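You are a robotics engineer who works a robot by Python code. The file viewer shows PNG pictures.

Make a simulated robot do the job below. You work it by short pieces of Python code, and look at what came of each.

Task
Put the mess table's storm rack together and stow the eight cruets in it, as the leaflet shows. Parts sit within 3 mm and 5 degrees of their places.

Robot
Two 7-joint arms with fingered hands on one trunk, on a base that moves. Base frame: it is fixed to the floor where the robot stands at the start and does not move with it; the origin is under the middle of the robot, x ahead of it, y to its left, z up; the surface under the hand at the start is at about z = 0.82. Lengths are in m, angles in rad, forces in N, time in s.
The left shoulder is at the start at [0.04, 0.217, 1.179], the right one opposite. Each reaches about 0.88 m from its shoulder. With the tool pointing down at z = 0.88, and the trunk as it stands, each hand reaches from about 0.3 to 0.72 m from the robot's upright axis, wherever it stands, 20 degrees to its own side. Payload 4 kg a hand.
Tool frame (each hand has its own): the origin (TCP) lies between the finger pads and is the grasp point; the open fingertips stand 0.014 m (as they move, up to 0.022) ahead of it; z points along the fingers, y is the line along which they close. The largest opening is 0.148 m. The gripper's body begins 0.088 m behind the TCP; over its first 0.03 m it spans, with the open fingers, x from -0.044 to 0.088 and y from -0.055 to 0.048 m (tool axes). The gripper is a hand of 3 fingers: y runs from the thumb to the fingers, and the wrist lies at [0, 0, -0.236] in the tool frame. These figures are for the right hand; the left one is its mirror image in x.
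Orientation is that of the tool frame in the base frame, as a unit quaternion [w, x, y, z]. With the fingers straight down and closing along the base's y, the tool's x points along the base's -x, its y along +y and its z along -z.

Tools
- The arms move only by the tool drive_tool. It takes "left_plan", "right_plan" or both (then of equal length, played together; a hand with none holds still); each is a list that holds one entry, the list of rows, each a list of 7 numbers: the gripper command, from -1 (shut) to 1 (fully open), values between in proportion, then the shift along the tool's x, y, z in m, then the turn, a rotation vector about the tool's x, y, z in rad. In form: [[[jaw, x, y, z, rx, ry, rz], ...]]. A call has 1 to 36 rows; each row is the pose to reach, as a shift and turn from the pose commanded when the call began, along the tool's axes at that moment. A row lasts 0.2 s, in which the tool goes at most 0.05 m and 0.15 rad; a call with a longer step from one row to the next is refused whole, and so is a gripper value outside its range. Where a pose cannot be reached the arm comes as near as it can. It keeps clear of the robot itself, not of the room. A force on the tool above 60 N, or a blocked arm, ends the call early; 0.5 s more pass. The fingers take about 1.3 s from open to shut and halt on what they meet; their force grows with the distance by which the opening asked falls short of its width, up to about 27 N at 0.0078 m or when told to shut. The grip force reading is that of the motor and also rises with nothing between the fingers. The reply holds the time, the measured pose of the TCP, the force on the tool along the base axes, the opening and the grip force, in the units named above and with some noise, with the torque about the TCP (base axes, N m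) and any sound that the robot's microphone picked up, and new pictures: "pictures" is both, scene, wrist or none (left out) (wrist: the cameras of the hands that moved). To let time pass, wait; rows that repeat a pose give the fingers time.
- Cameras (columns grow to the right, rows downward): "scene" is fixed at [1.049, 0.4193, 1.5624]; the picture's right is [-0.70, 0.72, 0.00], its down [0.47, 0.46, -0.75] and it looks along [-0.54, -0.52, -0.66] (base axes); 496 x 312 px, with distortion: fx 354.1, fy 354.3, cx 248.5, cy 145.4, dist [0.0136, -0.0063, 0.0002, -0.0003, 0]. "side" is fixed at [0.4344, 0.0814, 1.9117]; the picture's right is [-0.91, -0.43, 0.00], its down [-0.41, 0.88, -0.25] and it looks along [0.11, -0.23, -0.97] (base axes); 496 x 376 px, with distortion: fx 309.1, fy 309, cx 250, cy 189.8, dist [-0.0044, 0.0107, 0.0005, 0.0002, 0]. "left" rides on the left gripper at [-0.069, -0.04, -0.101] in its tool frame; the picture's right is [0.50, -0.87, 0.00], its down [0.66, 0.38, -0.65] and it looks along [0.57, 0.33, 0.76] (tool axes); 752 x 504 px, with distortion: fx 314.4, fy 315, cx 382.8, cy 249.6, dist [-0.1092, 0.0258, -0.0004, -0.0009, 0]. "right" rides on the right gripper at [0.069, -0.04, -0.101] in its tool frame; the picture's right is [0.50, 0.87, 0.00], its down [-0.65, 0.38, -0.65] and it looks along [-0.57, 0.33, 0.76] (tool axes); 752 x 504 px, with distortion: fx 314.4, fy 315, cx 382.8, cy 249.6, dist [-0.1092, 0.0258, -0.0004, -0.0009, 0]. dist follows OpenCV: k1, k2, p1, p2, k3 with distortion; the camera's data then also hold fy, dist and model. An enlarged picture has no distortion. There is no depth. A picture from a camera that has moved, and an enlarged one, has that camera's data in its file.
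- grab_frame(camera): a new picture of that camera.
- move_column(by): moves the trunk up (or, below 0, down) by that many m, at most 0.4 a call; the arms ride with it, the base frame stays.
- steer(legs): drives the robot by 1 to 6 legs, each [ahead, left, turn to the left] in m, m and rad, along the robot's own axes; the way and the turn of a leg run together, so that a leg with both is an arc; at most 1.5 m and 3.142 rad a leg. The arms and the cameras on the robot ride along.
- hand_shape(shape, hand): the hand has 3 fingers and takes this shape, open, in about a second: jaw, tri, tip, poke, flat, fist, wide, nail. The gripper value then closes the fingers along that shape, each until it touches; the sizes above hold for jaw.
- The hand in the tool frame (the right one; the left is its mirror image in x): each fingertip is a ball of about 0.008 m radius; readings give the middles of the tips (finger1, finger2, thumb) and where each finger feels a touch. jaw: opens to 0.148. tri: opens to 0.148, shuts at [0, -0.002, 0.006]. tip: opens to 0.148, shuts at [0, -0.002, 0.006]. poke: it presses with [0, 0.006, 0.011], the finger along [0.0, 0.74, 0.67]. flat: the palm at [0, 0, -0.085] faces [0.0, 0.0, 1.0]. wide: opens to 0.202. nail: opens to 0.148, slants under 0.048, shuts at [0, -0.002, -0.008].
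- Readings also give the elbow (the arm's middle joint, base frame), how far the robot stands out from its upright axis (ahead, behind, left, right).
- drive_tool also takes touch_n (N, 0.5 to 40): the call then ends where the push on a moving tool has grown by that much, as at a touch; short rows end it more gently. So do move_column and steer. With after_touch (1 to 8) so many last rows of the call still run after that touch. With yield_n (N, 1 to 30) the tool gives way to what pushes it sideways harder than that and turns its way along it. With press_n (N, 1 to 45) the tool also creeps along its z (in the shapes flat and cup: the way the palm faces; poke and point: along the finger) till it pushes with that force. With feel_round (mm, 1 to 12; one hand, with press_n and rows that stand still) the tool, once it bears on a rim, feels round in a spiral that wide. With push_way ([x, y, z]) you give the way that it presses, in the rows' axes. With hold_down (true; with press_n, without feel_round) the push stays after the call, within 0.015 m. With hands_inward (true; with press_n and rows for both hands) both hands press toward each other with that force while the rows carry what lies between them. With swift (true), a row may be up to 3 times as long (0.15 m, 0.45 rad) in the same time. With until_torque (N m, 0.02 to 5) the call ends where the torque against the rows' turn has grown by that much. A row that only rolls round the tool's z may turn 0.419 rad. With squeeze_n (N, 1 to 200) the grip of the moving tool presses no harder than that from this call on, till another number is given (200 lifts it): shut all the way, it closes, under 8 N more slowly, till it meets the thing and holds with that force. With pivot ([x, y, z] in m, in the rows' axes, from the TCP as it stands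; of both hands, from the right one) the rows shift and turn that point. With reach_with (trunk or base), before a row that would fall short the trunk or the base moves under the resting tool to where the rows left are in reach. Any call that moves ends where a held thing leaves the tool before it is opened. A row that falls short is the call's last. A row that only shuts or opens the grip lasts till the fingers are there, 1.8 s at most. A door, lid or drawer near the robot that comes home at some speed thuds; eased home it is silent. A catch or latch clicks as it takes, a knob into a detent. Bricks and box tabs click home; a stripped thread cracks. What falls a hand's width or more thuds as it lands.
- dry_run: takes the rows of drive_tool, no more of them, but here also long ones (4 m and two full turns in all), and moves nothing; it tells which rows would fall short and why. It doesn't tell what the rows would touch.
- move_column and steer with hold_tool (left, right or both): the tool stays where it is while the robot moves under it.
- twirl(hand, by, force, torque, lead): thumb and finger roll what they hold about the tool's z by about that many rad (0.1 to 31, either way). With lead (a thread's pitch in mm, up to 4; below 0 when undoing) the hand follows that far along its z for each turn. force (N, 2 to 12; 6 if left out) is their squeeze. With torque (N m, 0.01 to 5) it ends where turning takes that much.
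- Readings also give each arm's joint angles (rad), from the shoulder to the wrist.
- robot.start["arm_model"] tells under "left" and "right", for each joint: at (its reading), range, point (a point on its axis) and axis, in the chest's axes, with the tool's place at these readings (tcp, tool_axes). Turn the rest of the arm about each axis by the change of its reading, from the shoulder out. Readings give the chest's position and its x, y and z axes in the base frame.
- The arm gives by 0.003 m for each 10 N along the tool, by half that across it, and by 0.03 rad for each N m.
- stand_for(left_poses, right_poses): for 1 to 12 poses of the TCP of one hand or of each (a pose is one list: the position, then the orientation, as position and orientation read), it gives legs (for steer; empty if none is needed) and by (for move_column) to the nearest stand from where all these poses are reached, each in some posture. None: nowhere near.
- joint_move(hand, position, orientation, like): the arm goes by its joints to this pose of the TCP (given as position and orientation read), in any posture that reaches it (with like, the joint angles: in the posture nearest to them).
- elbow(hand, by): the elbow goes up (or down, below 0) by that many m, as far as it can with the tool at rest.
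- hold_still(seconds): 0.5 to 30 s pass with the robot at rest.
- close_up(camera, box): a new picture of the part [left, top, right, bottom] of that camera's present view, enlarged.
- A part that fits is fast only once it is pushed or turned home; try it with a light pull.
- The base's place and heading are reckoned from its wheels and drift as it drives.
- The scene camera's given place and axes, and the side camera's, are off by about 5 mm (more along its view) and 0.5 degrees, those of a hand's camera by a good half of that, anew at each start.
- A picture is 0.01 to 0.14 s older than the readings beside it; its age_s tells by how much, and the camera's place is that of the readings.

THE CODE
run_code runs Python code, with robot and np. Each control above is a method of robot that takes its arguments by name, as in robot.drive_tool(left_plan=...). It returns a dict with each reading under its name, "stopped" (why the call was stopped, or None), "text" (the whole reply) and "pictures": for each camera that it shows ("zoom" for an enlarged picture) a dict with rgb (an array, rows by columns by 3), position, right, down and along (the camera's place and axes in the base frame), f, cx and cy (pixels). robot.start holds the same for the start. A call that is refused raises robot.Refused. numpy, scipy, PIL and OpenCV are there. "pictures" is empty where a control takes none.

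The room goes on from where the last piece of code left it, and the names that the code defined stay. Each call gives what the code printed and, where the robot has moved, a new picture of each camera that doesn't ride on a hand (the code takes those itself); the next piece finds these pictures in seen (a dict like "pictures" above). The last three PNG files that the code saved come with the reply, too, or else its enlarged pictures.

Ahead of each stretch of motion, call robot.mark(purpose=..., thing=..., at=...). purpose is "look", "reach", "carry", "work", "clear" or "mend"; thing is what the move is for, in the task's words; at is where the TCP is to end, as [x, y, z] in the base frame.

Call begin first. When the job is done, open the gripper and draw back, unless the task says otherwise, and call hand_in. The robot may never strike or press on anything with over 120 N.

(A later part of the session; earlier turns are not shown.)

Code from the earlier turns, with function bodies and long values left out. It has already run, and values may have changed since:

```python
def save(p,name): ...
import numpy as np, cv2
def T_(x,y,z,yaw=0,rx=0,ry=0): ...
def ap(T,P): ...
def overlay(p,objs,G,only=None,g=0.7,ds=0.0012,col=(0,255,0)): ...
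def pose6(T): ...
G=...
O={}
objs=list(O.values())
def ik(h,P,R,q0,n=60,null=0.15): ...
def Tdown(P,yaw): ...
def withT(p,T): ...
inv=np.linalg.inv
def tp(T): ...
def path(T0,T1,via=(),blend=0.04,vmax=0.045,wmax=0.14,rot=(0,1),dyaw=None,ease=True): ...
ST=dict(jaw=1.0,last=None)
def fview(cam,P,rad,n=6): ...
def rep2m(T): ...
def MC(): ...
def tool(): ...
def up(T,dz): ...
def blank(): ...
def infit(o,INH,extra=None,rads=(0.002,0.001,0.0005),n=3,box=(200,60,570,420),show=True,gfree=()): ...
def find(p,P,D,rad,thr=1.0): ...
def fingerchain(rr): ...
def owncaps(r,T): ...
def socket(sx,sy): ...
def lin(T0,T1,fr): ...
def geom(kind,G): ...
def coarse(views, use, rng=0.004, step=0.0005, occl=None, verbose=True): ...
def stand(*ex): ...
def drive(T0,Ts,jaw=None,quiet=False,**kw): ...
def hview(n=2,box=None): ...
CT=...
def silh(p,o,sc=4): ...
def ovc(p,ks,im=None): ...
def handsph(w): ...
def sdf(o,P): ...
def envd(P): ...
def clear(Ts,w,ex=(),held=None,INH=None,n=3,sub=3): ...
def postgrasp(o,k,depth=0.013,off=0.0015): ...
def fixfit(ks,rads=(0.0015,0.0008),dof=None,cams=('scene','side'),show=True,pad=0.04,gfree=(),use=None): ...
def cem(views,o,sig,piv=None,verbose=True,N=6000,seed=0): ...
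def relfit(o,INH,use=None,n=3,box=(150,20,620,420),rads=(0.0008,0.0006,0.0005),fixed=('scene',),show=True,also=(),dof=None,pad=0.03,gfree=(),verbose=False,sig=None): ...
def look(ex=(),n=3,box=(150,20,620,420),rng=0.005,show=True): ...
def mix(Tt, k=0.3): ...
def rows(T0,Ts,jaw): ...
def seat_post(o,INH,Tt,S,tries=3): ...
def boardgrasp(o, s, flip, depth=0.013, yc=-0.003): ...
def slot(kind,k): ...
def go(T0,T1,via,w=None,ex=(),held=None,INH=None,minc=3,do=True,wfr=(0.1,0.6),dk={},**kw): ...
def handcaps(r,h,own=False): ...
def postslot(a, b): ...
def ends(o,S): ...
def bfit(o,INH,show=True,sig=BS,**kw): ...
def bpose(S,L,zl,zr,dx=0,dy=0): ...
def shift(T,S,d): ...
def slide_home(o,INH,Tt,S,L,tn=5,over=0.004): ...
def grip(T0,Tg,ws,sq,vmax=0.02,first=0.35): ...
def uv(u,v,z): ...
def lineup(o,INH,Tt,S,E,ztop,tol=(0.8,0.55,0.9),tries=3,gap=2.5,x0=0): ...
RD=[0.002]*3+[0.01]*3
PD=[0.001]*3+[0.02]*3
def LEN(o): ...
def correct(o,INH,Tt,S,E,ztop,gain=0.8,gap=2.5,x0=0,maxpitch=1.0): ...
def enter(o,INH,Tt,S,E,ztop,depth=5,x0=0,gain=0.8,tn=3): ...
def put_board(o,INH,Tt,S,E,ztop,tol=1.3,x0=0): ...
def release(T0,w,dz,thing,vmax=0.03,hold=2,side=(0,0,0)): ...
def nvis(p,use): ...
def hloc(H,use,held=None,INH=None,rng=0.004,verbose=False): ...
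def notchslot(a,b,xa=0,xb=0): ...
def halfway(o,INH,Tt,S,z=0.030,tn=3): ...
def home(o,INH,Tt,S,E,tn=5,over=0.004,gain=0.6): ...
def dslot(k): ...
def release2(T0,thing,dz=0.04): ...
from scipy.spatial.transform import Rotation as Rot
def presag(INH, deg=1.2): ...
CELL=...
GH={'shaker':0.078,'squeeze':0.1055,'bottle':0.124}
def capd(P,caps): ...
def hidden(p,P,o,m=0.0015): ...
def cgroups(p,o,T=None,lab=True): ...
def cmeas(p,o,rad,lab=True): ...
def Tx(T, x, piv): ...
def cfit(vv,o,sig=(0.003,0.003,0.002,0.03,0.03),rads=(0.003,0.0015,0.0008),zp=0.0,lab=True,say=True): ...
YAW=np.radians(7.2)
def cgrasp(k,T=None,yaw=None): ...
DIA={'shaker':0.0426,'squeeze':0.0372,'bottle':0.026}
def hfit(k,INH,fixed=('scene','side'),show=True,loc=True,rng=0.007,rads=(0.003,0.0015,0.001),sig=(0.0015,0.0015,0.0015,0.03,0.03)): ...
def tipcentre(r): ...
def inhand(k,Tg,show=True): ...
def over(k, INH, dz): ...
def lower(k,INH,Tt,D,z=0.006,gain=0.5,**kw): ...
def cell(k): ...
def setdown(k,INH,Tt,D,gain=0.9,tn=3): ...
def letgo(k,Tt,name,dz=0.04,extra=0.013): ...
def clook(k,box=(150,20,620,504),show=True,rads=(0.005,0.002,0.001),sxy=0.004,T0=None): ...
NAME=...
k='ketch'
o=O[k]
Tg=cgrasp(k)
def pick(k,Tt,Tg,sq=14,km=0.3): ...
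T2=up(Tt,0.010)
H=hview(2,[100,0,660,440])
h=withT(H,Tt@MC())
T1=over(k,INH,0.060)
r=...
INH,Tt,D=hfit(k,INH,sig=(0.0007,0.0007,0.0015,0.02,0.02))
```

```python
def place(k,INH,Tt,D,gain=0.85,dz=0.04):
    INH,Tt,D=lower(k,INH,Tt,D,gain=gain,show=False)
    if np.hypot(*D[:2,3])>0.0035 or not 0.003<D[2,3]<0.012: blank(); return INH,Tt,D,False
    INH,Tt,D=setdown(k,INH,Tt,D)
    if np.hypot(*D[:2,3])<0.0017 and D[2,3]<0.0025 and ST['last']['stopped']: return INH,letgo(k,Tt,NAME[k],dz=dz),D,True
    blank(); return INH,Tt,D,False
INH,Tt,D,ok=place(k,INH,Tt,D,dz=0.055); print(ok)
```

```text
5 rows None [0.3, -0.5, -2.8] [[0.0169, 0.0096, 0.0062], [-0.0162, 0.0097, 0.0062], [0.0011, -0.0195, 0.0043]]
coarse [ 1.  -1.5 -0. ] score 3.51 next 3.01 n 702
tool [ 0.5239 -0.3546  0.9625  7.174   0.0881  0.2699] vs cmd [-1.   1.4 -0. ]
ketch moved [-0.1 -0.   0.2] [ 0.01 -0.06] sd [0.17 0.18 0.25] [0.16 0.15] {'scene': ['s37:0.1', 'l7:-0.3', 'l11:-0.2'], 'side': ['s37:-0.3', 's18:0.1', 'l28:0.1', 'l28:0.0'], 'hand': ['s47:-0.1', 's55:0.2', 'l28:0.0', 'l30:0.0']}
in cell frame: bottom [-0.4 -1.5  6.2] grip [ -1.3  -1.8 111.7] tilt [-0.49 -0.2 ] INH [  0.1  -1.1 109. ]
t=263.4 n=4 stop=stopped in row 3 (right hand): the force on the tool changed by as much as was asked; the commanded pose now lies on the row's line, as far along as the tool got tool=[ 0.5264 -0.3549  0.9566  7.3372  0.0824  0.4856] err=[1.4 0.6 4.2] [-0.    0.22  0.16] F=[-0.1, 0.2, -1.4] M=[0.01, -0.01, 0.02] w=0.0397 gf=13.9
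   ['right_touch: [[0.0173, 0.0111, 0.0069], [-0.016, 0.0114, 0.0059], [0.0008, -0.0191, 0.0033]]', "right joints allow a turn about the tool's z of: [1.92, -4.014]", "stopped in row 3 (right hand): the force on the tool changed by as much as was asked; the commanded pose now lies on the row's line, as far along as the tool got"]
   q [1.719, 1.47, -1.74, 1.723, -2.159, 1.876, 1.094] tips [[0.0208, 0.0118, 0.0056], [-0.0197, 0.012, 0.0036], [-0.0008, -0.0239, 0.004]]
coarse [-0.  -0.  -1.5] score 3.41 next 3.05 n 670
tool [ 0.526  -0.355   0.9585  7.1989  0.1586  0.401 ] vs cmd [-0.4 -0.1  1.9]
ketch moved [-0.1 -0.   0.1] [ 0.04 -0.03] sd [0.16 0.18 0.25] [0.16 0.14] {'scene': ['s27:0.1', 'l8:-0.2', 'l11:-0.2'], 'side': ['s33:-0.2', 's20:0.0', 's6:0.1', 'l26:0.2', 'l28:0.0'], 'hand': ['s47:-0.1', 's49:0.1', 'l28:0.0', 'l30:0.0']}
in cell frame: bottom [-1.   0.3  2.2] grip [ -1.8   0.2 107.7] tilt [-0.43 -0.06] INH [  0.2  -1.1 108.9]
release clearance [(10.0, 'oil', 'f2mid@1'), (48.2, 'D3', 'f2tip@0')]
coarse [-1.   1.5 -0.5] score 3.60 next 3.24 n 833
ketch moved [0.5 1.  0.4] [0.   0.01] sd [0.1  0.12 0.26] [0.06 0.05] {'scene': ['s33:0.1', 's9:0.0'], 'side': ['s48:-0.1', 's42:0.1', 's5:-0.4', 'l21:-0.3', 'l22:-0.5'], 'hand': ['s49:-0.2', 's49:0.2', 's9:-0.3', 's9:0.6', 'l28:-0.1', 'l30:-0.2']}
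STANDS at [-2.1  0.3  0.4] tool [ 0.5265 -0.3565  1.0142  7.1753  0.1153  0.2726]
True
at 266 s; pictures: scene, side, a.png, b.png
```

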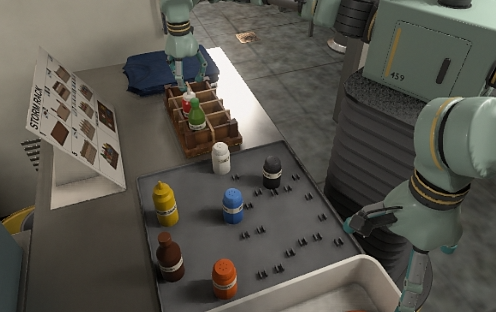

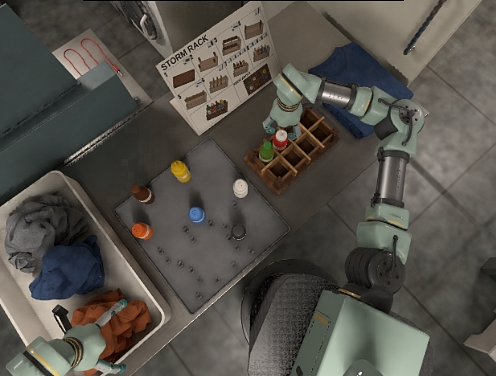

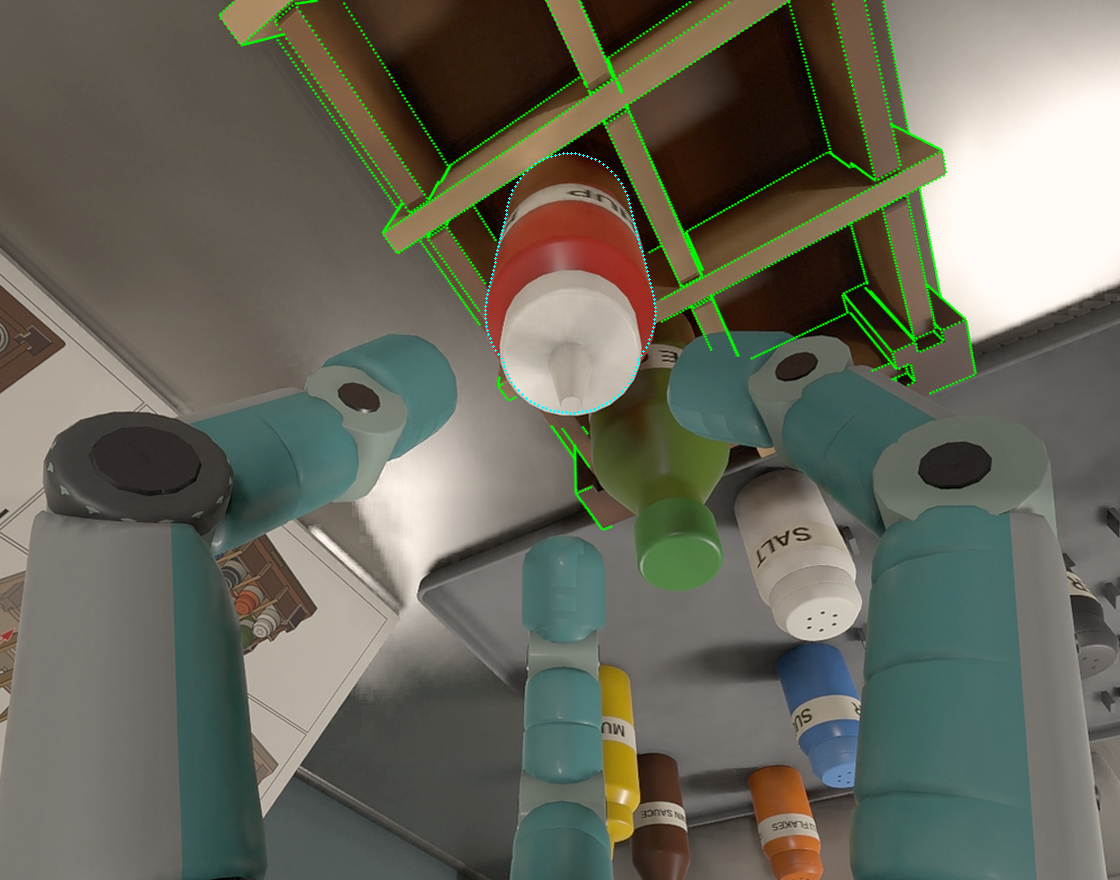

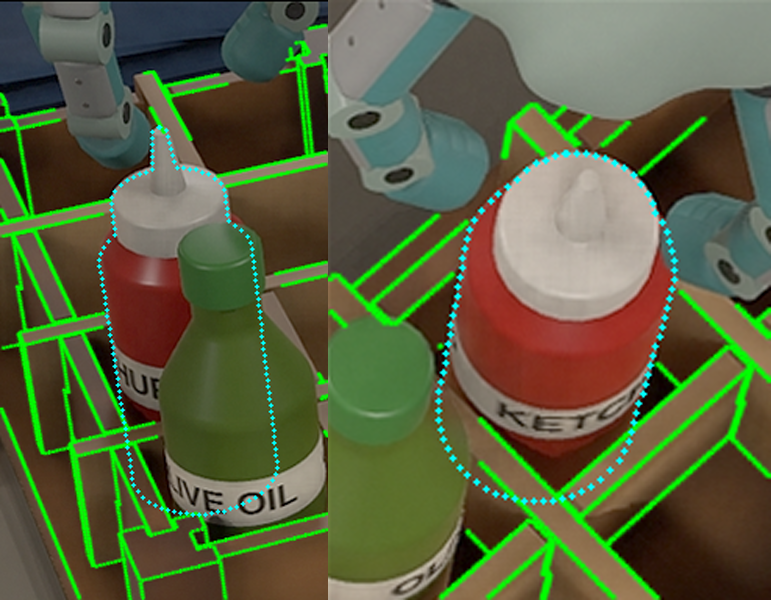

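```python
B0=O['base']['T'].copy()
ks=['base','P1','P2','P3','P4','D1','D2','D3','L1','L2','SP','E1','E2']
vv=fixfit(ks,dof={kk:([0.002,0.002,0.0005,0.001,0.001,0.005] if kk=='base' else PD if kk[0]=='P' else RD) for kk in ks},show=False)
print('base moved',((inv(B0)@O['base']['T'])[:3,3]*1000).round(2),pose6(inv(B0)@O['base']['T'])[3:].round(2))
Bi=inv(O['base']['T'])
for kk in ks[1:]: print(kk, (Bi@O[kk]['T'])[:3,3].round(4)*1000, pose6(Bi@O[kk]['T'])[3:].round(2))
H=hview(2,[100,0,660,440]); h,T=hloc(H,stand(k),rng=0.003); h['caps']=owncaps(ST['last'],T); h.pop('_lg',None)
for kk in ('ketch','oil'):
    oo=O[kk]; P=ap(oo['T'],np.array([[0,0,0],[0,0,0.13]])); v3={c:fview(c,P,0.05) for c in ('scene','side')}; v3['hand']=h
    cfit(v3,oo,sig=(0.002,0.002,0.0001,0.0005,0.0005),rads=(0.0015,0.001),lab=False); print('no label',((inv(cell(kk))@oo['T'])[:3,3]*1000).round(1))
    T0=oo['T'].copy(); cfit(v3,oo,sig=(0.002,0.002,0.003,0.0005,0.0005),rads=(0.0015,0.001)); print('free z',((inv(cell(kk))@oo['T'])[:3,3]*1000).round(1)); oo['T']=T0
blank()
```

```text
base/scene n294 0.14 | base/side n349 0.33 | P1/scene n119 0.15 | P1/side n139 0.13 | P2/scene n115 0.13 | P2/side n142 0.07 | P3/scene n117 0.06 | P3/side n117 0.15 | P4/scene n139 0.06 | P4/side n29 0.12 | D1/scene n202 0.05 | D1/side n205 0.05 | D2/scene n186 0.09 | D2/side n218 0.06 | D3/scene n209 0.06 | D3/side n239 0.06 | L1/scene n258 0.11 | L1/side n74 0.10 | L2/scene n246 0.16 | L2/side n339 0.12 | SP/scene n169 0.06 | SP/side n438 0.09 | E1/scene n48 0.05 | E1/side n119 0.09 | E2/scene n165 0.16 | E2/side n159 0.10
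base moved [ 0.07  0.01 -0.62] [ 0.01  0.01 -0.03]
P1 [-136.    67.6  -10.4] [-90.51   0.26  -0.07]
P2 [136.2 -67.4 -10.3] [89.81 -0.04  0.09]
P3 [-135.7  -68.2  -10. ] [ 0.46  0.05 -0.12]
P4 [136.2  68.3 -10.2] [-179.74    0.      0.24]
D1 [68.7  0.8  0.9] [-89.98   0.01  -0.11]
D2 [0.6 0.3 1. ] [-90.07   0.05   0.02]
D3 [-67.3  -0.6   1.3] [-89.89   0.06   0.03]
L1 [ 0.2 68.1  1.4] [0.36 0.35 0.08]
L2 [  1.7 -67.9   1.2] [ 0.44 -0.17  0.01]
SP [0.5 0.  1.2] [ 0.27  0.01 -0.03]
E1 [136.5   0.9   1.1] [-89.81   0.33  -0.07]
E2 [-136.    -0.6    1.1] [-89.71  -0.64  -0.15]
coarse [-1.   1.5 -0.5] score 3.60 next 3.25 n 829
ketch moved [-0.1  0.2  0. ] [0. 0.] sd [0.1  0.13 0.1 ] [0.03 0.03] {'scene': ['s32:-0.0', 's9:-0.1', 's6:0.6'], 'side': ['s46:-0.1', 's41:0.0', 's7:-0.4'], 'hand': ['s52:-0.2', 's48:0.0', 's9:-0.3', 's9:0.5']}
no label [-2.3  0.1  1.1]
ketch moved [-0.  -0.1  1.8] [0. 0.] sd [0.08 0.09 0.27] [0.03 0.03] {'scene': ['s33:-0.0', 's8:-0.1', 's6:0.6', 'l7:-0.3', 'l9:-0.3'], 'side': ['s45:-0.2', 's42:0.0', 's6:-0.5', 'l26:-0.0', 'l30:-0.2'], 'hand': ['s51:-0.2', 's51:0.1', 's9:-0.3', 's9:0.5', 'l28:0.0', 'l30:0.0']}
free z [-2.3  0.1  2.9]
oil moved [ 0.1  0.2 -0. ] [-0.  0.] sd [0.11 0.19 0.1 ] [0.03 0.03] {'scene': ['s26:-0.1', 's17:0.2', 's10:0.1', 's11:0.1'], 'side': ['s29:-0.2', 's42:0.1', 's11:-0.2'], 'hand': ['s5:-0.1', 's15:0.3', 's9:0.2', 's11:-0.2']}
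no label [-0.2 -0.3  1. ]
oil moved [-0. -0.  2.] [-0.  0.] sd [0.09 0.14 0.23] [0.03 0.03] {'scene': ['s30:-0.1', 's17:0.1', 's11:0.1', 's11:0.2', 'l24:-0.2', 'l30:-0.1'], 'side': ['s33:-0.2', 's43:0.1', 's6:0.6', 's11:-0.2', 'l28:0.1', 'l29:-0.1'], 'hand': ['s15:0.3', 's9:0.3', 's11:-0.1', 'l6:0.1']}
free z [-0.2 -0.3  3. ]
at 266 s; pictures: a.png
```

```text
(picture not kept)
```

```python
O['base']['T']=B0.copy(); Bi=inv(B0)
for kk in ('oil','ketch'): O[kk]['T'][2,3]=B0[2,3]+0.002
def cell(k): return O['base']['T']@T_(CELL[k][0]*0.068+0.0002,CELL[k][1]*0.068,0.002,0)
GH['squeeze']=0.1068
def aimpt(D): return ap(D,[0,0,0.05]).ravel()[:2]
def lower(k,INH,Tt,D,z=0.005,gain=0.5,**kw):
    C=cell(k); T1=Tt.copy(); T1[:3,3]+=C[:3,:3]@np.r_[-aimpt(D)*gain,z-D[2,3]]
    Tm=T1.copy(); Tm[2,3]=Tt[2,3]-0.012
    Ts=path(Tt,T1,via=[Tm[:3,3]],vmax=0.02,blend=0.004); r=drive(Tt,Ts,quiet=True); print(len(Ts),'rows',r['stopped'],r['right_ft_force'],r['right_touch'])
    return hfit(k,INH,sig=(0.0005,0.0005,0.001,0.004,0.004),rads=(0.0015,0.001),**kw)
def setdown(k,INH,Tt,D,gain=0.8,tn=3):
    C=cell(k); z=D[2,3]; Ts=[]
    for zz in (z*0.55,0.001,-0.0015,-0.004):
        T=Tt.copy(); T[:3,3]+=C[:3,:3]@np.r_[-aimpt(D)*gain,zz-z]; Ts.append(T)
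    r=drive(Tt,Ts,touch_n=tn)
    return hfit(k,INH,sig=(0.0005,0.0005,0.001,0.004,0.004),rads=(0.0015,0.001),show=False)
def place(k,INH,Tt,D,gain=0.75,dz=0.04):
    INH,Tt,D=lower(k,INH,Tt,D,gain=gain,show=False)
    if np.hypot(*aimpt(D))>0.0035 or not 0.002<D[2,3]<0.012: blank(); return INH,Tt,D,False
    INH,Tt,D=setdown(k,INH,Tt,D)
    if np.hypot(*aimpt(D))<0.0016 and D[2,3]<0.0015 and ST['last']['stopped']: return INH,letgo(k,Tt,NAME[k],dz=dz),D,True
    blank(); return INH,Tt,D,False
Tt=T
k='must'; o=O[k]; Tg=cgrasp(k); T1=up(Tg,0.028)
print(robot.dry_run(right_plan=[rows(Tt,[up(Tg,0.06),Tg,up(Tg,0.10)],0)])['text'])
robot.mark(purpose='reach',thing=NAME[k],at=Tg[:3,3].tolist())
r=go(Tt,T1,[[Tt[0,3]+0.03,Tt[1,3]+0.015,1.035],[Tg[0,3]-0.004,Tg[1,3]-0.003,1.015]],w=DIA[CT[k]]+0.020,rot=(0.05,0.8),blend=0.035)
print(r['right_elbow'])
Tt=clook(k)
```

```text
every row is in reach
right fingertips at the last pose, as now bent (base frame): [[0.767, -0.103, 1.031], [0.824, -0.096, 1.031], [0.802, -0.148, 1.031]]
12 rows; clearance [(18.3, 'must', 'f2tip@12'), (25.8, 'ketch', 'f1tip@1'), (29.0, 'oil', 'f2tip@0'), (82.8, 'brown', 'f2mid@12')] every row is in reach
t=268.8 n=12 stop=None tool=[ 0.8002 -0.1129  0.9654  6.905  -0.0275 -0.0209] err=[ 2.6  2.6 -0.5] [-0.03 -0.02 -0.29] F=[-0.7, 0.2, 0.3] M=[0.0, 0.03, -0.03] w=0.0569 gf=0.1
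   ["right joints allow a turn about the tool's z of: [1.92, -4.189]"]
   q [1.595, 0.471, -1.604, 0.789, -2.154, 1.899, 1.159] tips [[0.0309, 0.0176, 0.0058], [-0.0314, 0.0183, 0.0061], [-0.0002, -0.0353, 0.0067]]
[0.5196, -0.1715, 1.2046]
must moved [1.2 0.8 0.1] [0.06 0.05] sd [0.19 0.17 0.6 ] [0.14 0.15] {'hand': ['s68:-0.0', 's53:-0.0', 's8:0.2', 's9:0.5', 'l28:0.0', 'l30:-0.0']}
tool [ 0.799  -0.1137  0.9662  6.905  -0.0275 -0.0209] vs cmd [1.3 1.9 0.2] vs read [-1.2 -0.8 -0.1]
at 269 s; pictures: scene, side, a.png
```

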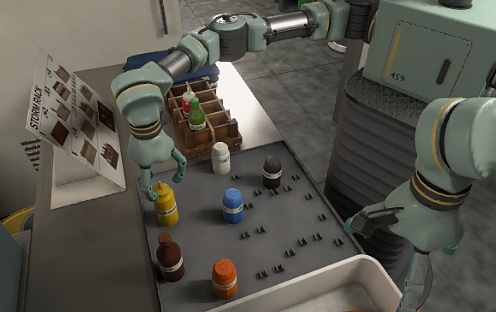

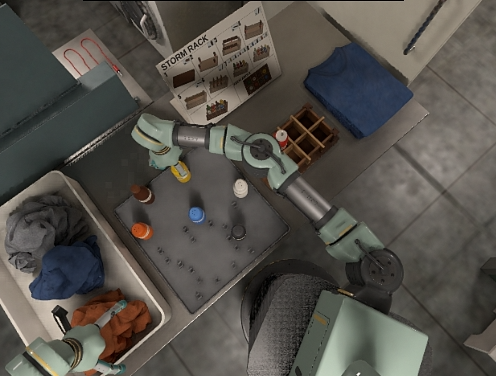

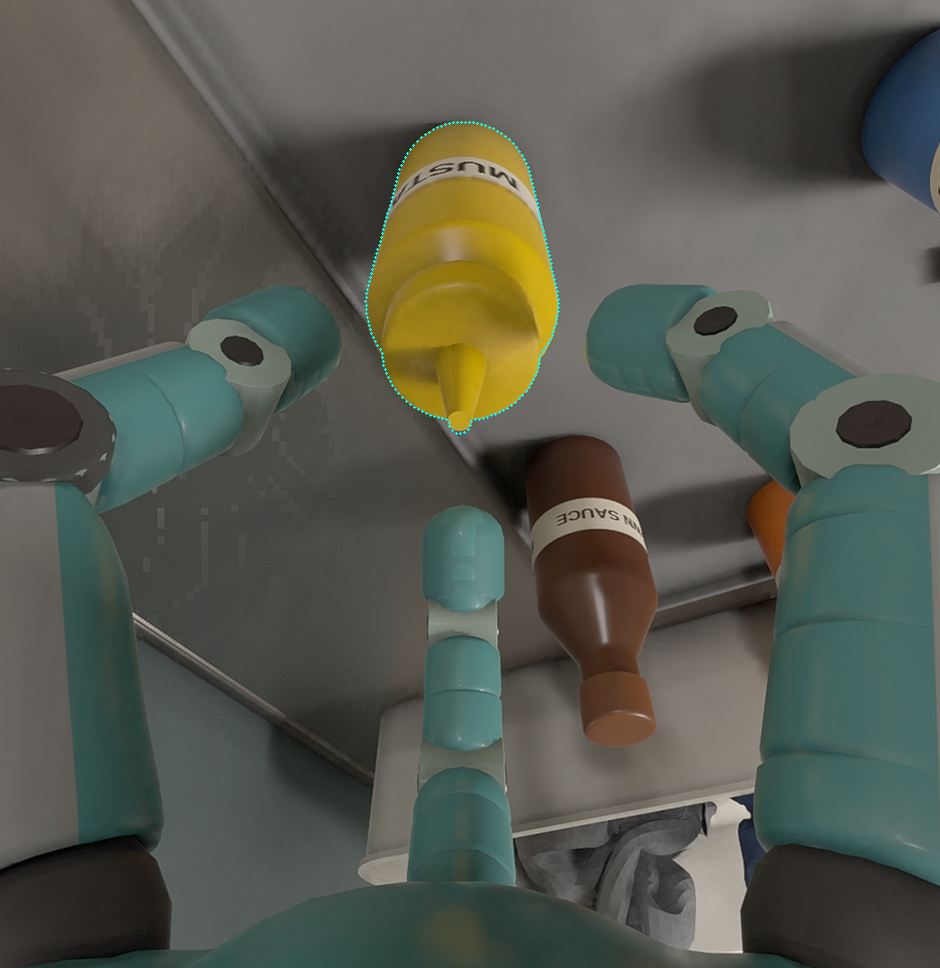

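```python
INH,Tt,r=pick(k,Tt,Tg,km=0.2)
T1=over(k,INH,0.070)
via=[[Tt[0,3]-0.006,Tt[1,3]-0.003,1.03],[0.61,-0.40,1.075],[*T1[:2,3],1.075]]
go(Tt,T1,via,held=o,INH=INH,ex=(k,),minc=-3,vmax=0.04,blend=0.04,do=False)
```

```text
t=272.6 n=7 stop=None tool=[ 0.7972 -0.1155  0.9379  7.3733 -0.0115 -0.041 ] err=[-0.4  0.  -0. ] [-0.01 -0.04  0.17] F=[0.2, 0.8, 0.7] M=[0.06, -0.05, 0.01] w=0.0371 gf=14.0
   ['right_mean force: [0.42, 0.28, 0.07]', 'right_touch: [[0.016, 0.0098, 0.005], [-0.0175, 0.0086, 0.0063], [-0.0005, -0.0193, 0.0057]]', "right joints allow a turn about the tool's z of: [1.92, -4.189]"]
   q [1.543, 0.485, -1.59, 0.81, -2.152, 1.841, 1.183] tips [[0.0212, 0.0124, 0.0053], [-0.0216, 0.0116, 0.0047], [0.0002, -0.0238, 0.0051]]
must moved [ 0.3 -0.3  0.5] [ 0.45 -0.46] sd [0.36 0.32 0.8 ] [0.28 0.32] {'hand': ['s56:-0.0', 's45:-0.0', 'l28:-0.0', 'l30:-0.0']}
tips centre [0.  0.5] INH [ -1.2   0.8 109.8] tool [ 0.7974 -0.1155  0.9386  7.3213 -0.0081 -0.0287]
18 rows; clearance [(1.6, 'table', 'held@0'), (19.0, 'P4', 'held@18'), (24.7, 'SP', 'held@18'), (25.1, 'D1', 'held@18')] every row is in reach
at 273 s; pictures: scene, side, a.png
```

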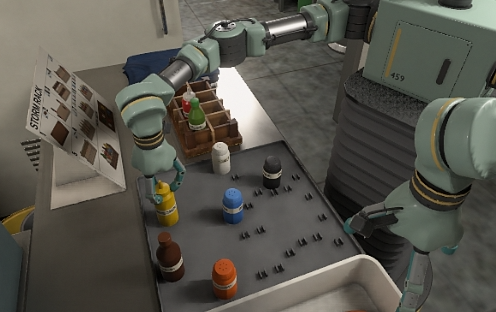

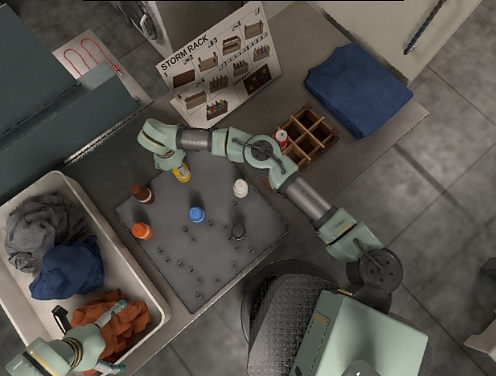

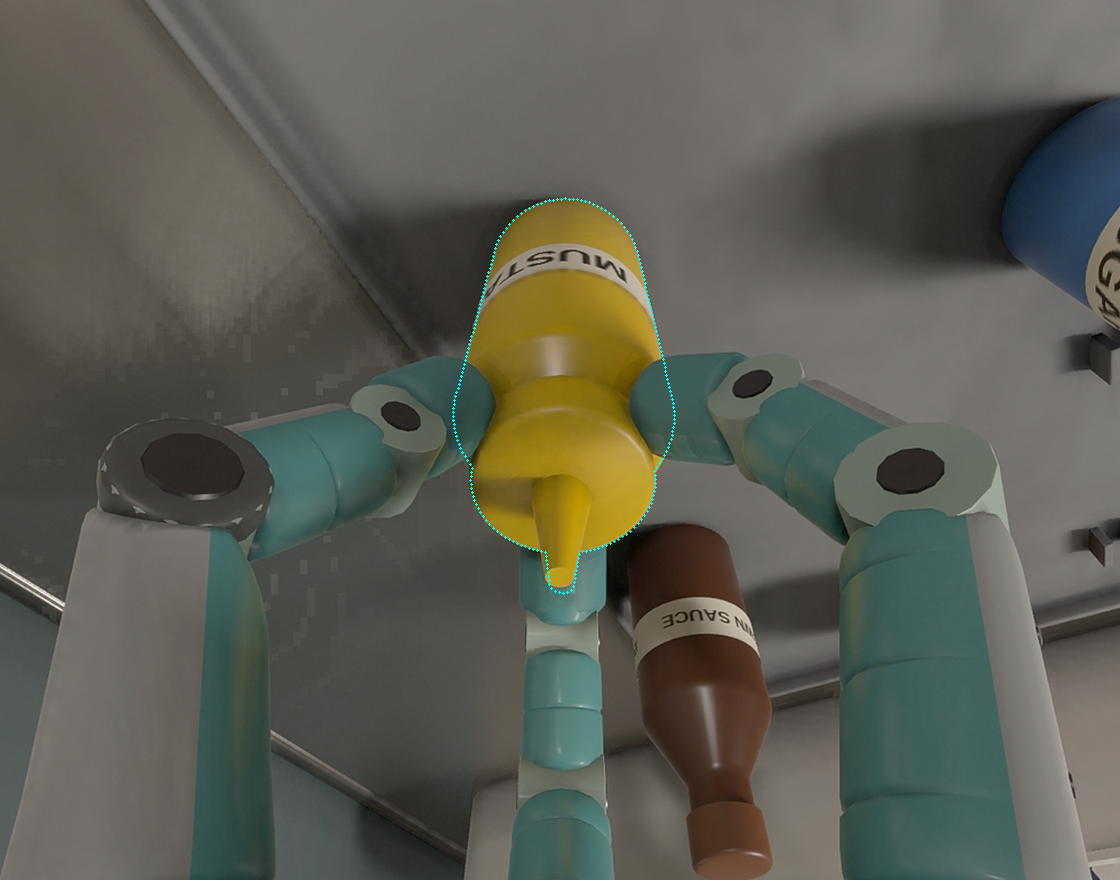

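```python
def upright(INH,k):
    I=np.eye(4); I[:3,:3]=(inv(Tdown([0,0,0],YAW))@T_(0,0,0,0))[:3,:3]; g=ap(INH,[0,0,GH[CT[k]]]).ravel(); yw=np.arctan2(*(Tdown([0,0,0],YAW)@INH)[[1,0],0]); I[:3,:3]=(inv(Tdown([0,0,0],YAW))@T_(0,0,0,yw))[:3,:3]
    I[:3,3]=g-I[:3,2]*GH[CT[k]]; return lin(I,INH,[0.3])[0]
INH=upright(INH,k); T1=over(k,INH,0.068); via[-1]=[*T1[:2,3],1.075]; print(tp(T1),(INH[:3,3]*1000).round(1))
robot.mark(purpose='carry',thing=NAME[k],at=over(k,INH,0)[:3,3].tolist())
r=go(Tt,T1,via,held=o,INH=INH,ex=(k,),minc=-3,vmax=0.04,blend=0.04)
INH,Tt,D=hfit(k,INH,sig=(0.0007,0.0007,0.0015,0.02,0.02))
```

```text
[ 0.4717 -0.482   1.0272  7.2    -0.1043  0.1101] [ -0.5   0.4 109.8]
18 rows; clearance [(1.7, 'table', 'held@0'), (17.1, 'P4', 'held@18'), (22.8, 'SP', 'held@18'), (23.2, 'D1', 'held@18')] every row is in reach
t=277.3 n=18 stop=None tool=[ 0.4702 -0.4848  1.0259  7.2677 -0.009  -0.0121] err=[-1.6 -2.8 -1.3] [ 0.1  -0.12  0.07] F=[0.7, 0.9, -2.4] M=[0.0, 0.01, -0.01] w=0.0371 gf=13.9
   ['right_touch: [[0.0164, 0.0094, 0.0051], [-0.0166, 0.0088, 0.0055], [0.0, -0.0191, 0.0047]]', "right joints allow a turn about the tool's z of: [2.443, -3.316]"]
   q [2.147, 1.581, -1.915, 1.388, -2.424, 2.244, 0.442] tips [[0.0197, 0.0115, 0.0044], [-0.0216, 0.0116, 0.0047], [0.0002, -0.0238, 0.0051]]
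coarse [1. 1. 1.] score 3.63 next 3.51 n 941
tool [ 0.4705 -0.4829  1.0257  7.2506 -0.0461 -0.0297] vs cmd [-1.3 -0.9 -1.5]
must moved [ 0.1 -0.5  0.6] [0.41 0.19] sd [0.19 0.23 0.17] [0.22 0.17] {'scene': ['s61:0.0', 's52:0.1', 'l28:0.0', 'l30:-0.0'], 'side': ['s36:-0.2', 's44:-0.0', 'l28:0.0', 'l27:-0.1'], 'hand': ['s50:0.0', 's52:-0.0', 'l28:0.1', 'l30:0.0']}
in cell frame: bottom [ 0.9 -0.9 67.1] grip [  1.7  -0.5 173.9] tilt [0.41 0.23] INH [ -0.3   0.7 109.2]
at 277 s; pictures: scene, side, a.png, b.png
```

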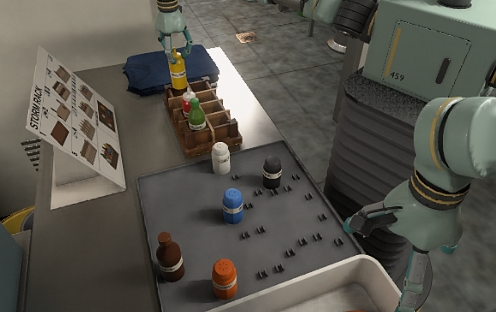

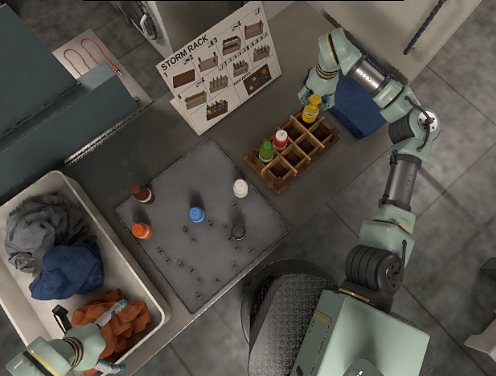

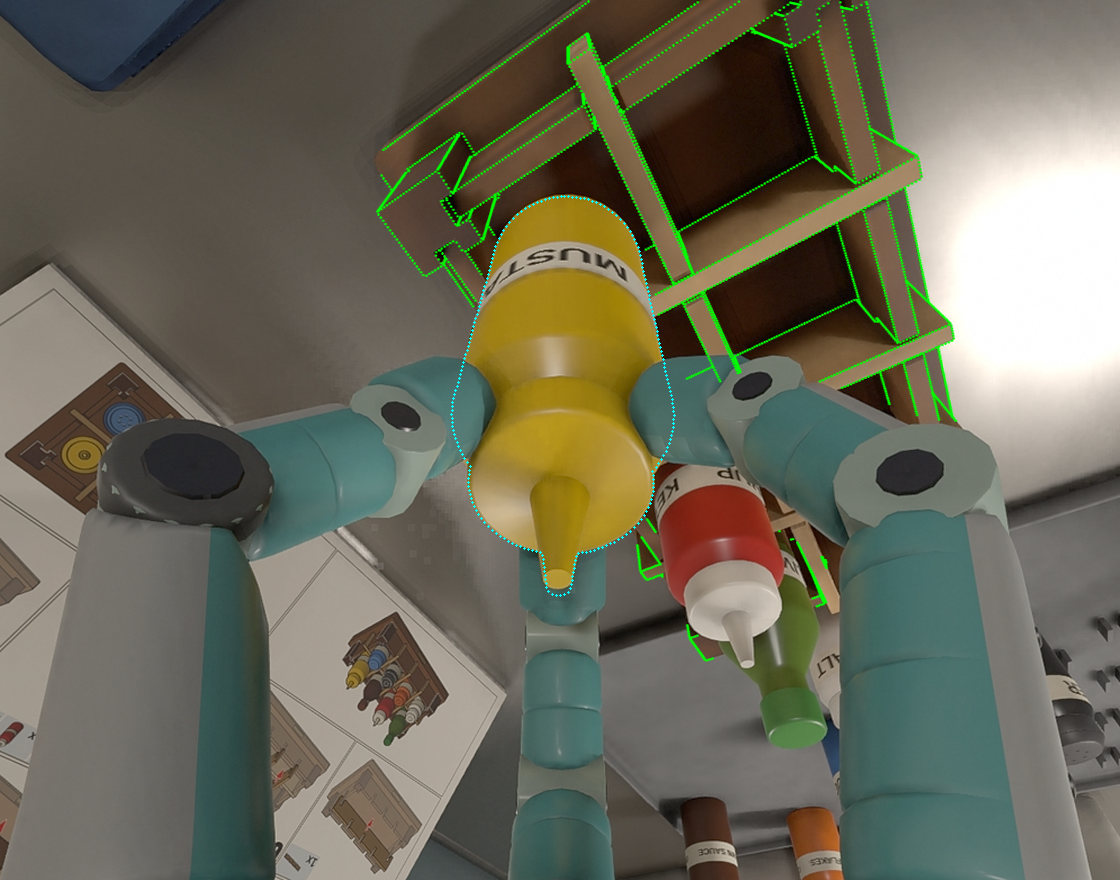

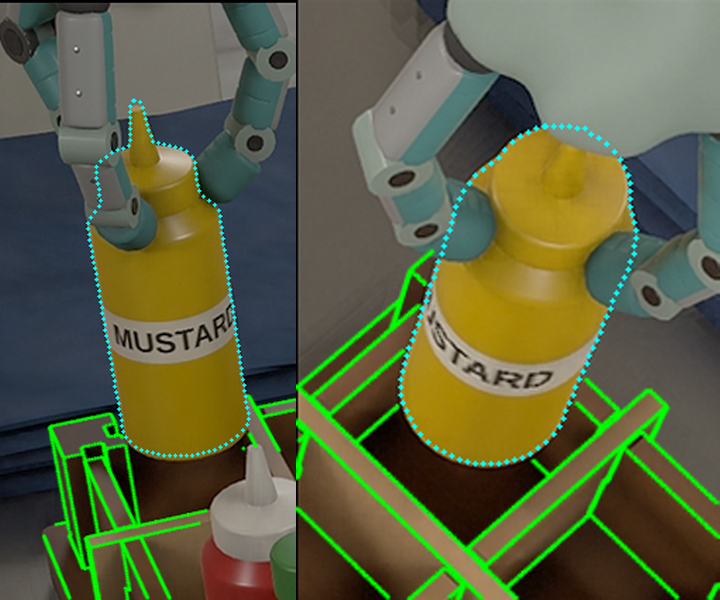

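```python
INH,Tt,D,ok=place(k,INH,Tt,D,gain=0.6,dz=0.055); print(ok)
```

```text
6 rows None [-0.5, 0.3, -2.1] [[0.0165, 0.0083, 0.0048], [-0.0168, 0.0088, 0.0042], [0.0004, -0.0184, 0.0054]]
coarse [-0.  -2.  -0.5] score 3.51 next 3.02 n 819
tool [ 0.4712 -0.4805  0.9642  7.3138 -0.0765 -0.0015] vs cmd [0.1 1.9 0.6]
must moved [ 0.1 -0.1 -0.1] [0.   0.05] sd [0.16 0.17 0.18] [0.16 0.15] {'scene': ['s46:-0.1', 's21:-0.1', 'l16:0.1', 'l30:-0.1'], 'side': ['s31:-0.1', 's31:0.2', 'l24:0.2', 'l27:-0.0'], 'hand': ['s56:-0.1', 's47:0.0', 'l28:0.0', 'l30:-0.0']}
in cell frame: bottom [-1.5 -1.2  5.5] grip [ -0.8  -0.6 112.3] tilt [0.36 0.29] INH [ -0.3   0.6 109.3]
t=280.2 n=4 stop=stopped in row 4 (right hand): the force on the tool changed by as much as was asked; the commanded pose now lies on the row's line, as far along as the tool got tool=[ 0.4714 -0.4838  0.9583  7.3426  0.0503 -0.0387] err=[-0.1 -2.2  3.6] [ 0.13 -0.04  0.03] F=[-0.5, -0.8, -2.7] M=[0.0, -0.02, -0.01] w=0.0371 gf=14.2
   ['right_touch: [[0.0161, 0.0095, 0.0046], [-0.0158, 0.0098, 0.0054], [0.0, -0.0192, 0.0044]]', "right joints allow a turn about the tool's z of: [2.269, -3.491]", "stopped in row 4 (right hand): the force on the tool changed by as much as was asked; the commanded pose now lies on the row's line, as far along as the tool got"]
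   q [2.011, 1.602, -1.995, 1.41, -2.21, 1.923, 0.632] tips [[0.0211, 0.0125, 0.0038], [-0.0216, 0.0116, 0.0047], [0.0002, -0.0238, 0.0051]]
coarse [-0.  -1.5 -1. ] score 3.44 next 2.98 n 833
tool [ 0.4714 -0.4821  0.9594  7.2787 -0.0268  0.0305] vs cmd [-0.   1.8  1.1]
must moved [ 0.1 -0.1 -0.1] [-0.01  0.05] sd [0.16 0.17 0.18] [0.16 0.15] {'scene': ['s38:-0.1', 's19:-0.1', 'l16:0.1', 'l29:-0.0'], 'side': ['s32:-0.1', 's18:0.2', 'l25:0.1', 'l28:-0.1'], 'hand': ['s48:-0.1', 's47:0.1', 'l26:-0.0', 'l30:-0.0']}
in cell frame: bottom [ 0.  -0.5  0.6] grip [  0.7   0.2 107.4] tilt [0.36 0.38] INH [ -0.2   0.5 109.4]
release clearance [(43.6, 'P4', 'thtip@0'), (49.1, 'SP', 'f1tip@0')]
coarse [-1.5 -0.  -0. ] score 3.68 next 3.44 n 1122
must moved [0.2 0.4 0.2] [0.01 0.01] sd [0.09 0.1  0.16] [0.06 0.05] {'scene': ['s40:-0.1', 's21:-0.0', 's8:-0.2', 's5:0.4', 'l10:-0.0', 'l27:-0.1'], 'side': ['s48:-0.1', 's46:0.1', 's5:0.1', 's5:-0.6', 'l18:0.1', 'l29:-0.1'], 'hand': ['s54:-0.2', 's53:0.0', 's5:0.7', 's9:0.5', 'l28:-0.0', 'l30:-0.1']}
STANDS at [-0.5 -0.5  0.2] tool [ 0.4723 -0.4821  1.0142  7.2486  0.0161 -0.1213]
True
at 282 s; pictures: scene, side, a.png, b.png
```

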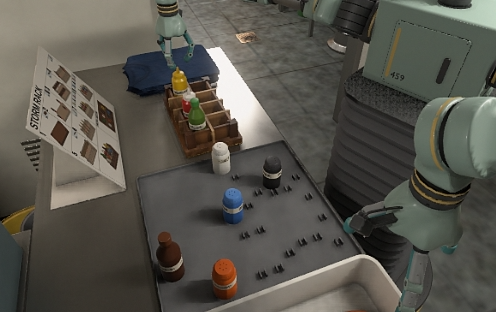

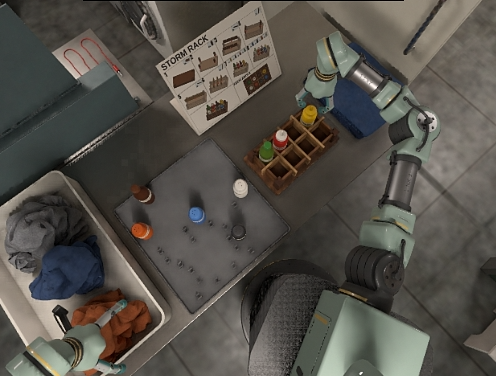

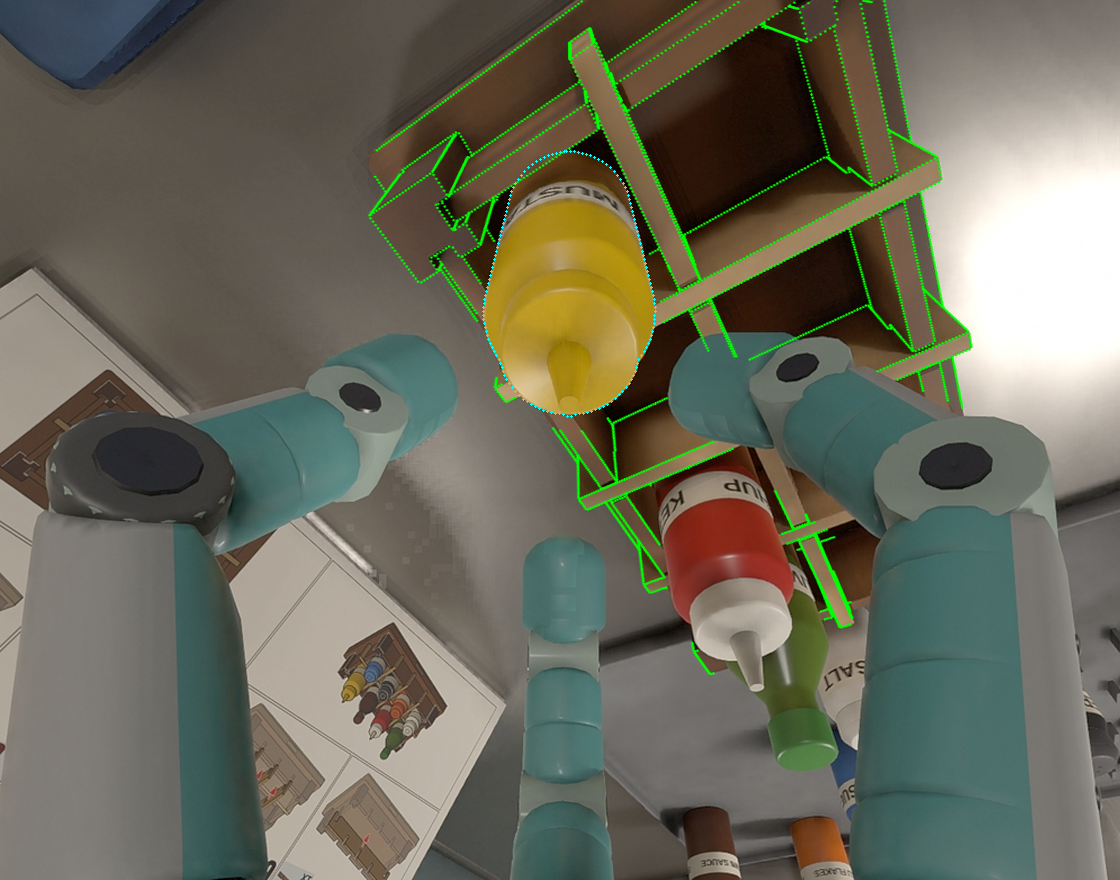

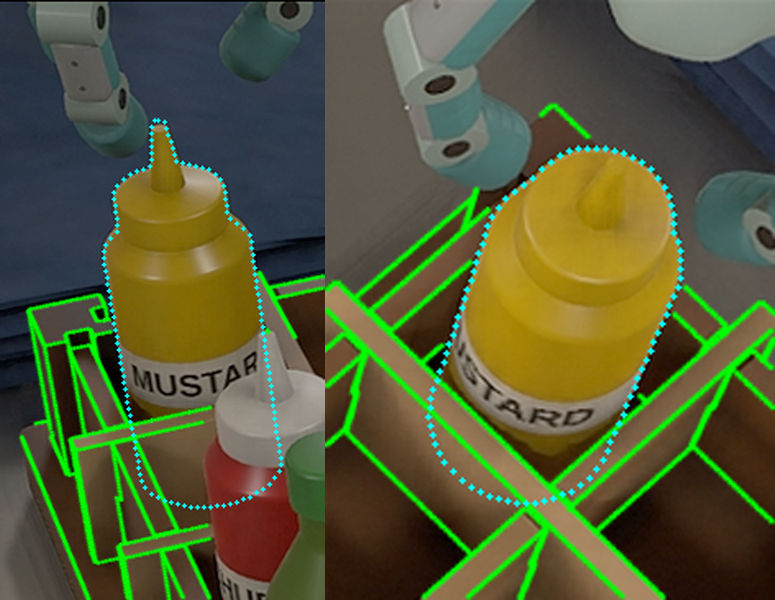

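```python
last=ST['last']; ax=np.r_[last['robot x, y, heading'][:2],0]; ch=np.array(last['chest position']); print(ax,ch)
def turnT(a):
    M=np.eye(4); M[:3,:3]=Rot.from_euler('z',a).as_matrix(); M[:3,3]=ax-M[:3,:3]@ax; return M
a=np.radians(25); M=turnT(a); c=ap(M,ch).ravel(); Rc=M[:3,:3]
qn=np.array(last['right_joint angles'])
for nm,T in [('brown',cgrasp('brown')),('brown up',up(cgrasp('brown'),0.1)),('over cell',up(cgrasp('brown',cell('brown')),0.15)),('cell',cgrasp('brown',cell('brown'))),('chilli',cgrasp('chilli')),('chilli cell',cgrasp('chilli',cell('chilli'))),('sugar',cgrasp('sugar')),('salt',cgrasp('salt')),('pepper',cgrasp('pepper'))]:
    q,e,mg,sv,pt=ik('right',Rc.T@(T[:3,3]-c),Rc.T@T[:3,:3],qn); print(nm,q.round(2),round(e,4),'elbow',(Rc@pt[3]+c).round(2))
print(clear([turnT(t)@Tt for t in np.linspace(0,a,20)],0.0502,n=5), tp(M@Tt))
blank()
```

```text
[0.1385 0.1849 0.    ] [0.1459 0.1831 1.1981]
brown [ 1.65  0.8  -1.81  0.89 -1.96  1.77  1.41] 0.0 elbow [ 0.62 -0.1   1.22]
brown up [ 1.85  0.76 -1.9   0.83 -1.98  1.98  1.27] 0.0 elbow [ 0.62 -0.09  1.27]
over cell [ 0.88  2.32 -1.08  1.53 -1.72  1.88  0.59] 0.0 elbow [ 0.24 -0.32  1.36]
cell [ 1.17  2.22 -1.49  1.66 -1.81  1.56  0.84] 0.0 elbow [ 0.24 -0.35  1.28]
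chilli [ 1.58  0.73 -1.79  1.2  -1.98  1.65  1.85] 0.0 elbow [ 0.63 -0.07  1.2 ]
chilli cell [ 1.22  2.3  -1.63  2.07 -1.91  1.4   1.23] 0.0 elbow [ 0.2  -0.35  1.27]
sugar [ 1.49  1.26 -1.66  1.97 -2.18  1.72  2.07] 0.0 elbow [ 0.54 -0.24  1.19]
salt [ 1.25  1.76 -1.51  2.19 -2.14  1.59  1.86] 0.0 elbow [ 0.39 -0.34  1.21]
pepper [ 1.32  1.43 -1.57  2.49 -2.33  1.77  2.46] 0.0216 elbow [ 0.49 -0.29  1.18]
[(19.9, 'must', 'f1tip@2'), (48.0, 'ketch', 'f1tip@9'), (68.6, 'oil', 'f1tip@13'), (97.8, 'P4', 'thtip@1'), (103.7, 'L1', 'f1tip@7')] [ 0.7229 -0.2785  1.0142 32.2486  0.0658 -0.1031]
at 282 s; pictures: a.png
```

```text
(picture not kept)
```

```python
Tg=cgrasp('brown')
robot.mark(purpose='reach',thing=NAME['brown'],at=Tg[:3,3].tolist())
Tpre=Tt.copy(); Tread0=tool()
r=robot.steer(legs=[[0,0,float(a)]]); ST['last']=r; print(r['text'])
ST['cmd']=tool(); print(tp(ST['cmd']),tp(M@Tpre),tp(M@Tread0))
H=hview(2,[0,0,752,504]); T0=tool(); h=withT(H,T0@MC()); h['caps']=owncaps(ST['last'],T0)
save(ovc(h,['brown','chilli','sugar','salt','pepper','oil'],overlay(h,objs,G)),'a.png')
```

```text
time: 284.3
left_position: [0.5655, 0.5824, 1.092]
left_orientation: [-0.001, -0.206, 0.978, 0.002]
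left_ft_force: [0.3, 0.1, -0.2]
left_ft_torque: [0.03, 0.03, 0.0]
left_grip_width: 0.148
left_gripper_force: 0.0
left_shape: jaw
left_fingertips: [[-0.0708, 0.0404, 0.0065], [0.071, 0.0412, 0.006], [-0.0002, -0.0822, 0.0052]]
left_joint angles: [1.89, 0.576, -1.684, 1.461, -1.997, 2.04, -1.374]
left_elbow: [0.3025, 0.6824, 1.2976]
right_position: [0.7137, -0.2916, 1.0125]
right_orientation: [0.0, -0.268, 0.964, 0.001]
right_ft_force: [0.4, 0.8, -0.5]
right_ft_torque: [-0.01, -0.03, -0.04]
right_grip_width: 0.0496
right_gripper_force: 0.1
right_shape: jaw
right_fingertips: [[0.0277, 0.0168, 0.006], [-0.0289, 0.017, 0.0063], [0.0003, -0.0326, 0.0055]]
right_joint angles: [2.059, 1.583, -1.871, 1.389, -2.375, 2.178, 0.482]
right_elbow: [0.4374, -0.323, 1.2036]
trunk travel left (down, up): [-0.369, 0.136]
robot x, y, heading: [0.139, 0.1846, 0.417]
stands out: [0.644, 0.276, 0.459, 0.74]
chest position: [0.1461, 0.1842, 1.1988]
chest axes: [[0.9153, 0.4028, -0.0035], [-0.4028, 0.9153, 0.0022], [0.0041, -0.0006, 1.0]]
[ 0.7139 -0.2918  1.0132 31.1136  0.0324  0.0427] [ 0.7229 -0.2785  1.0142 32.2486  0.0658 -0.1031] [ 0.7235 -0.2796  1.0122 32.1962  0.0951  0.0176]
at 284 s; pictures: scene, side, a.png
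```

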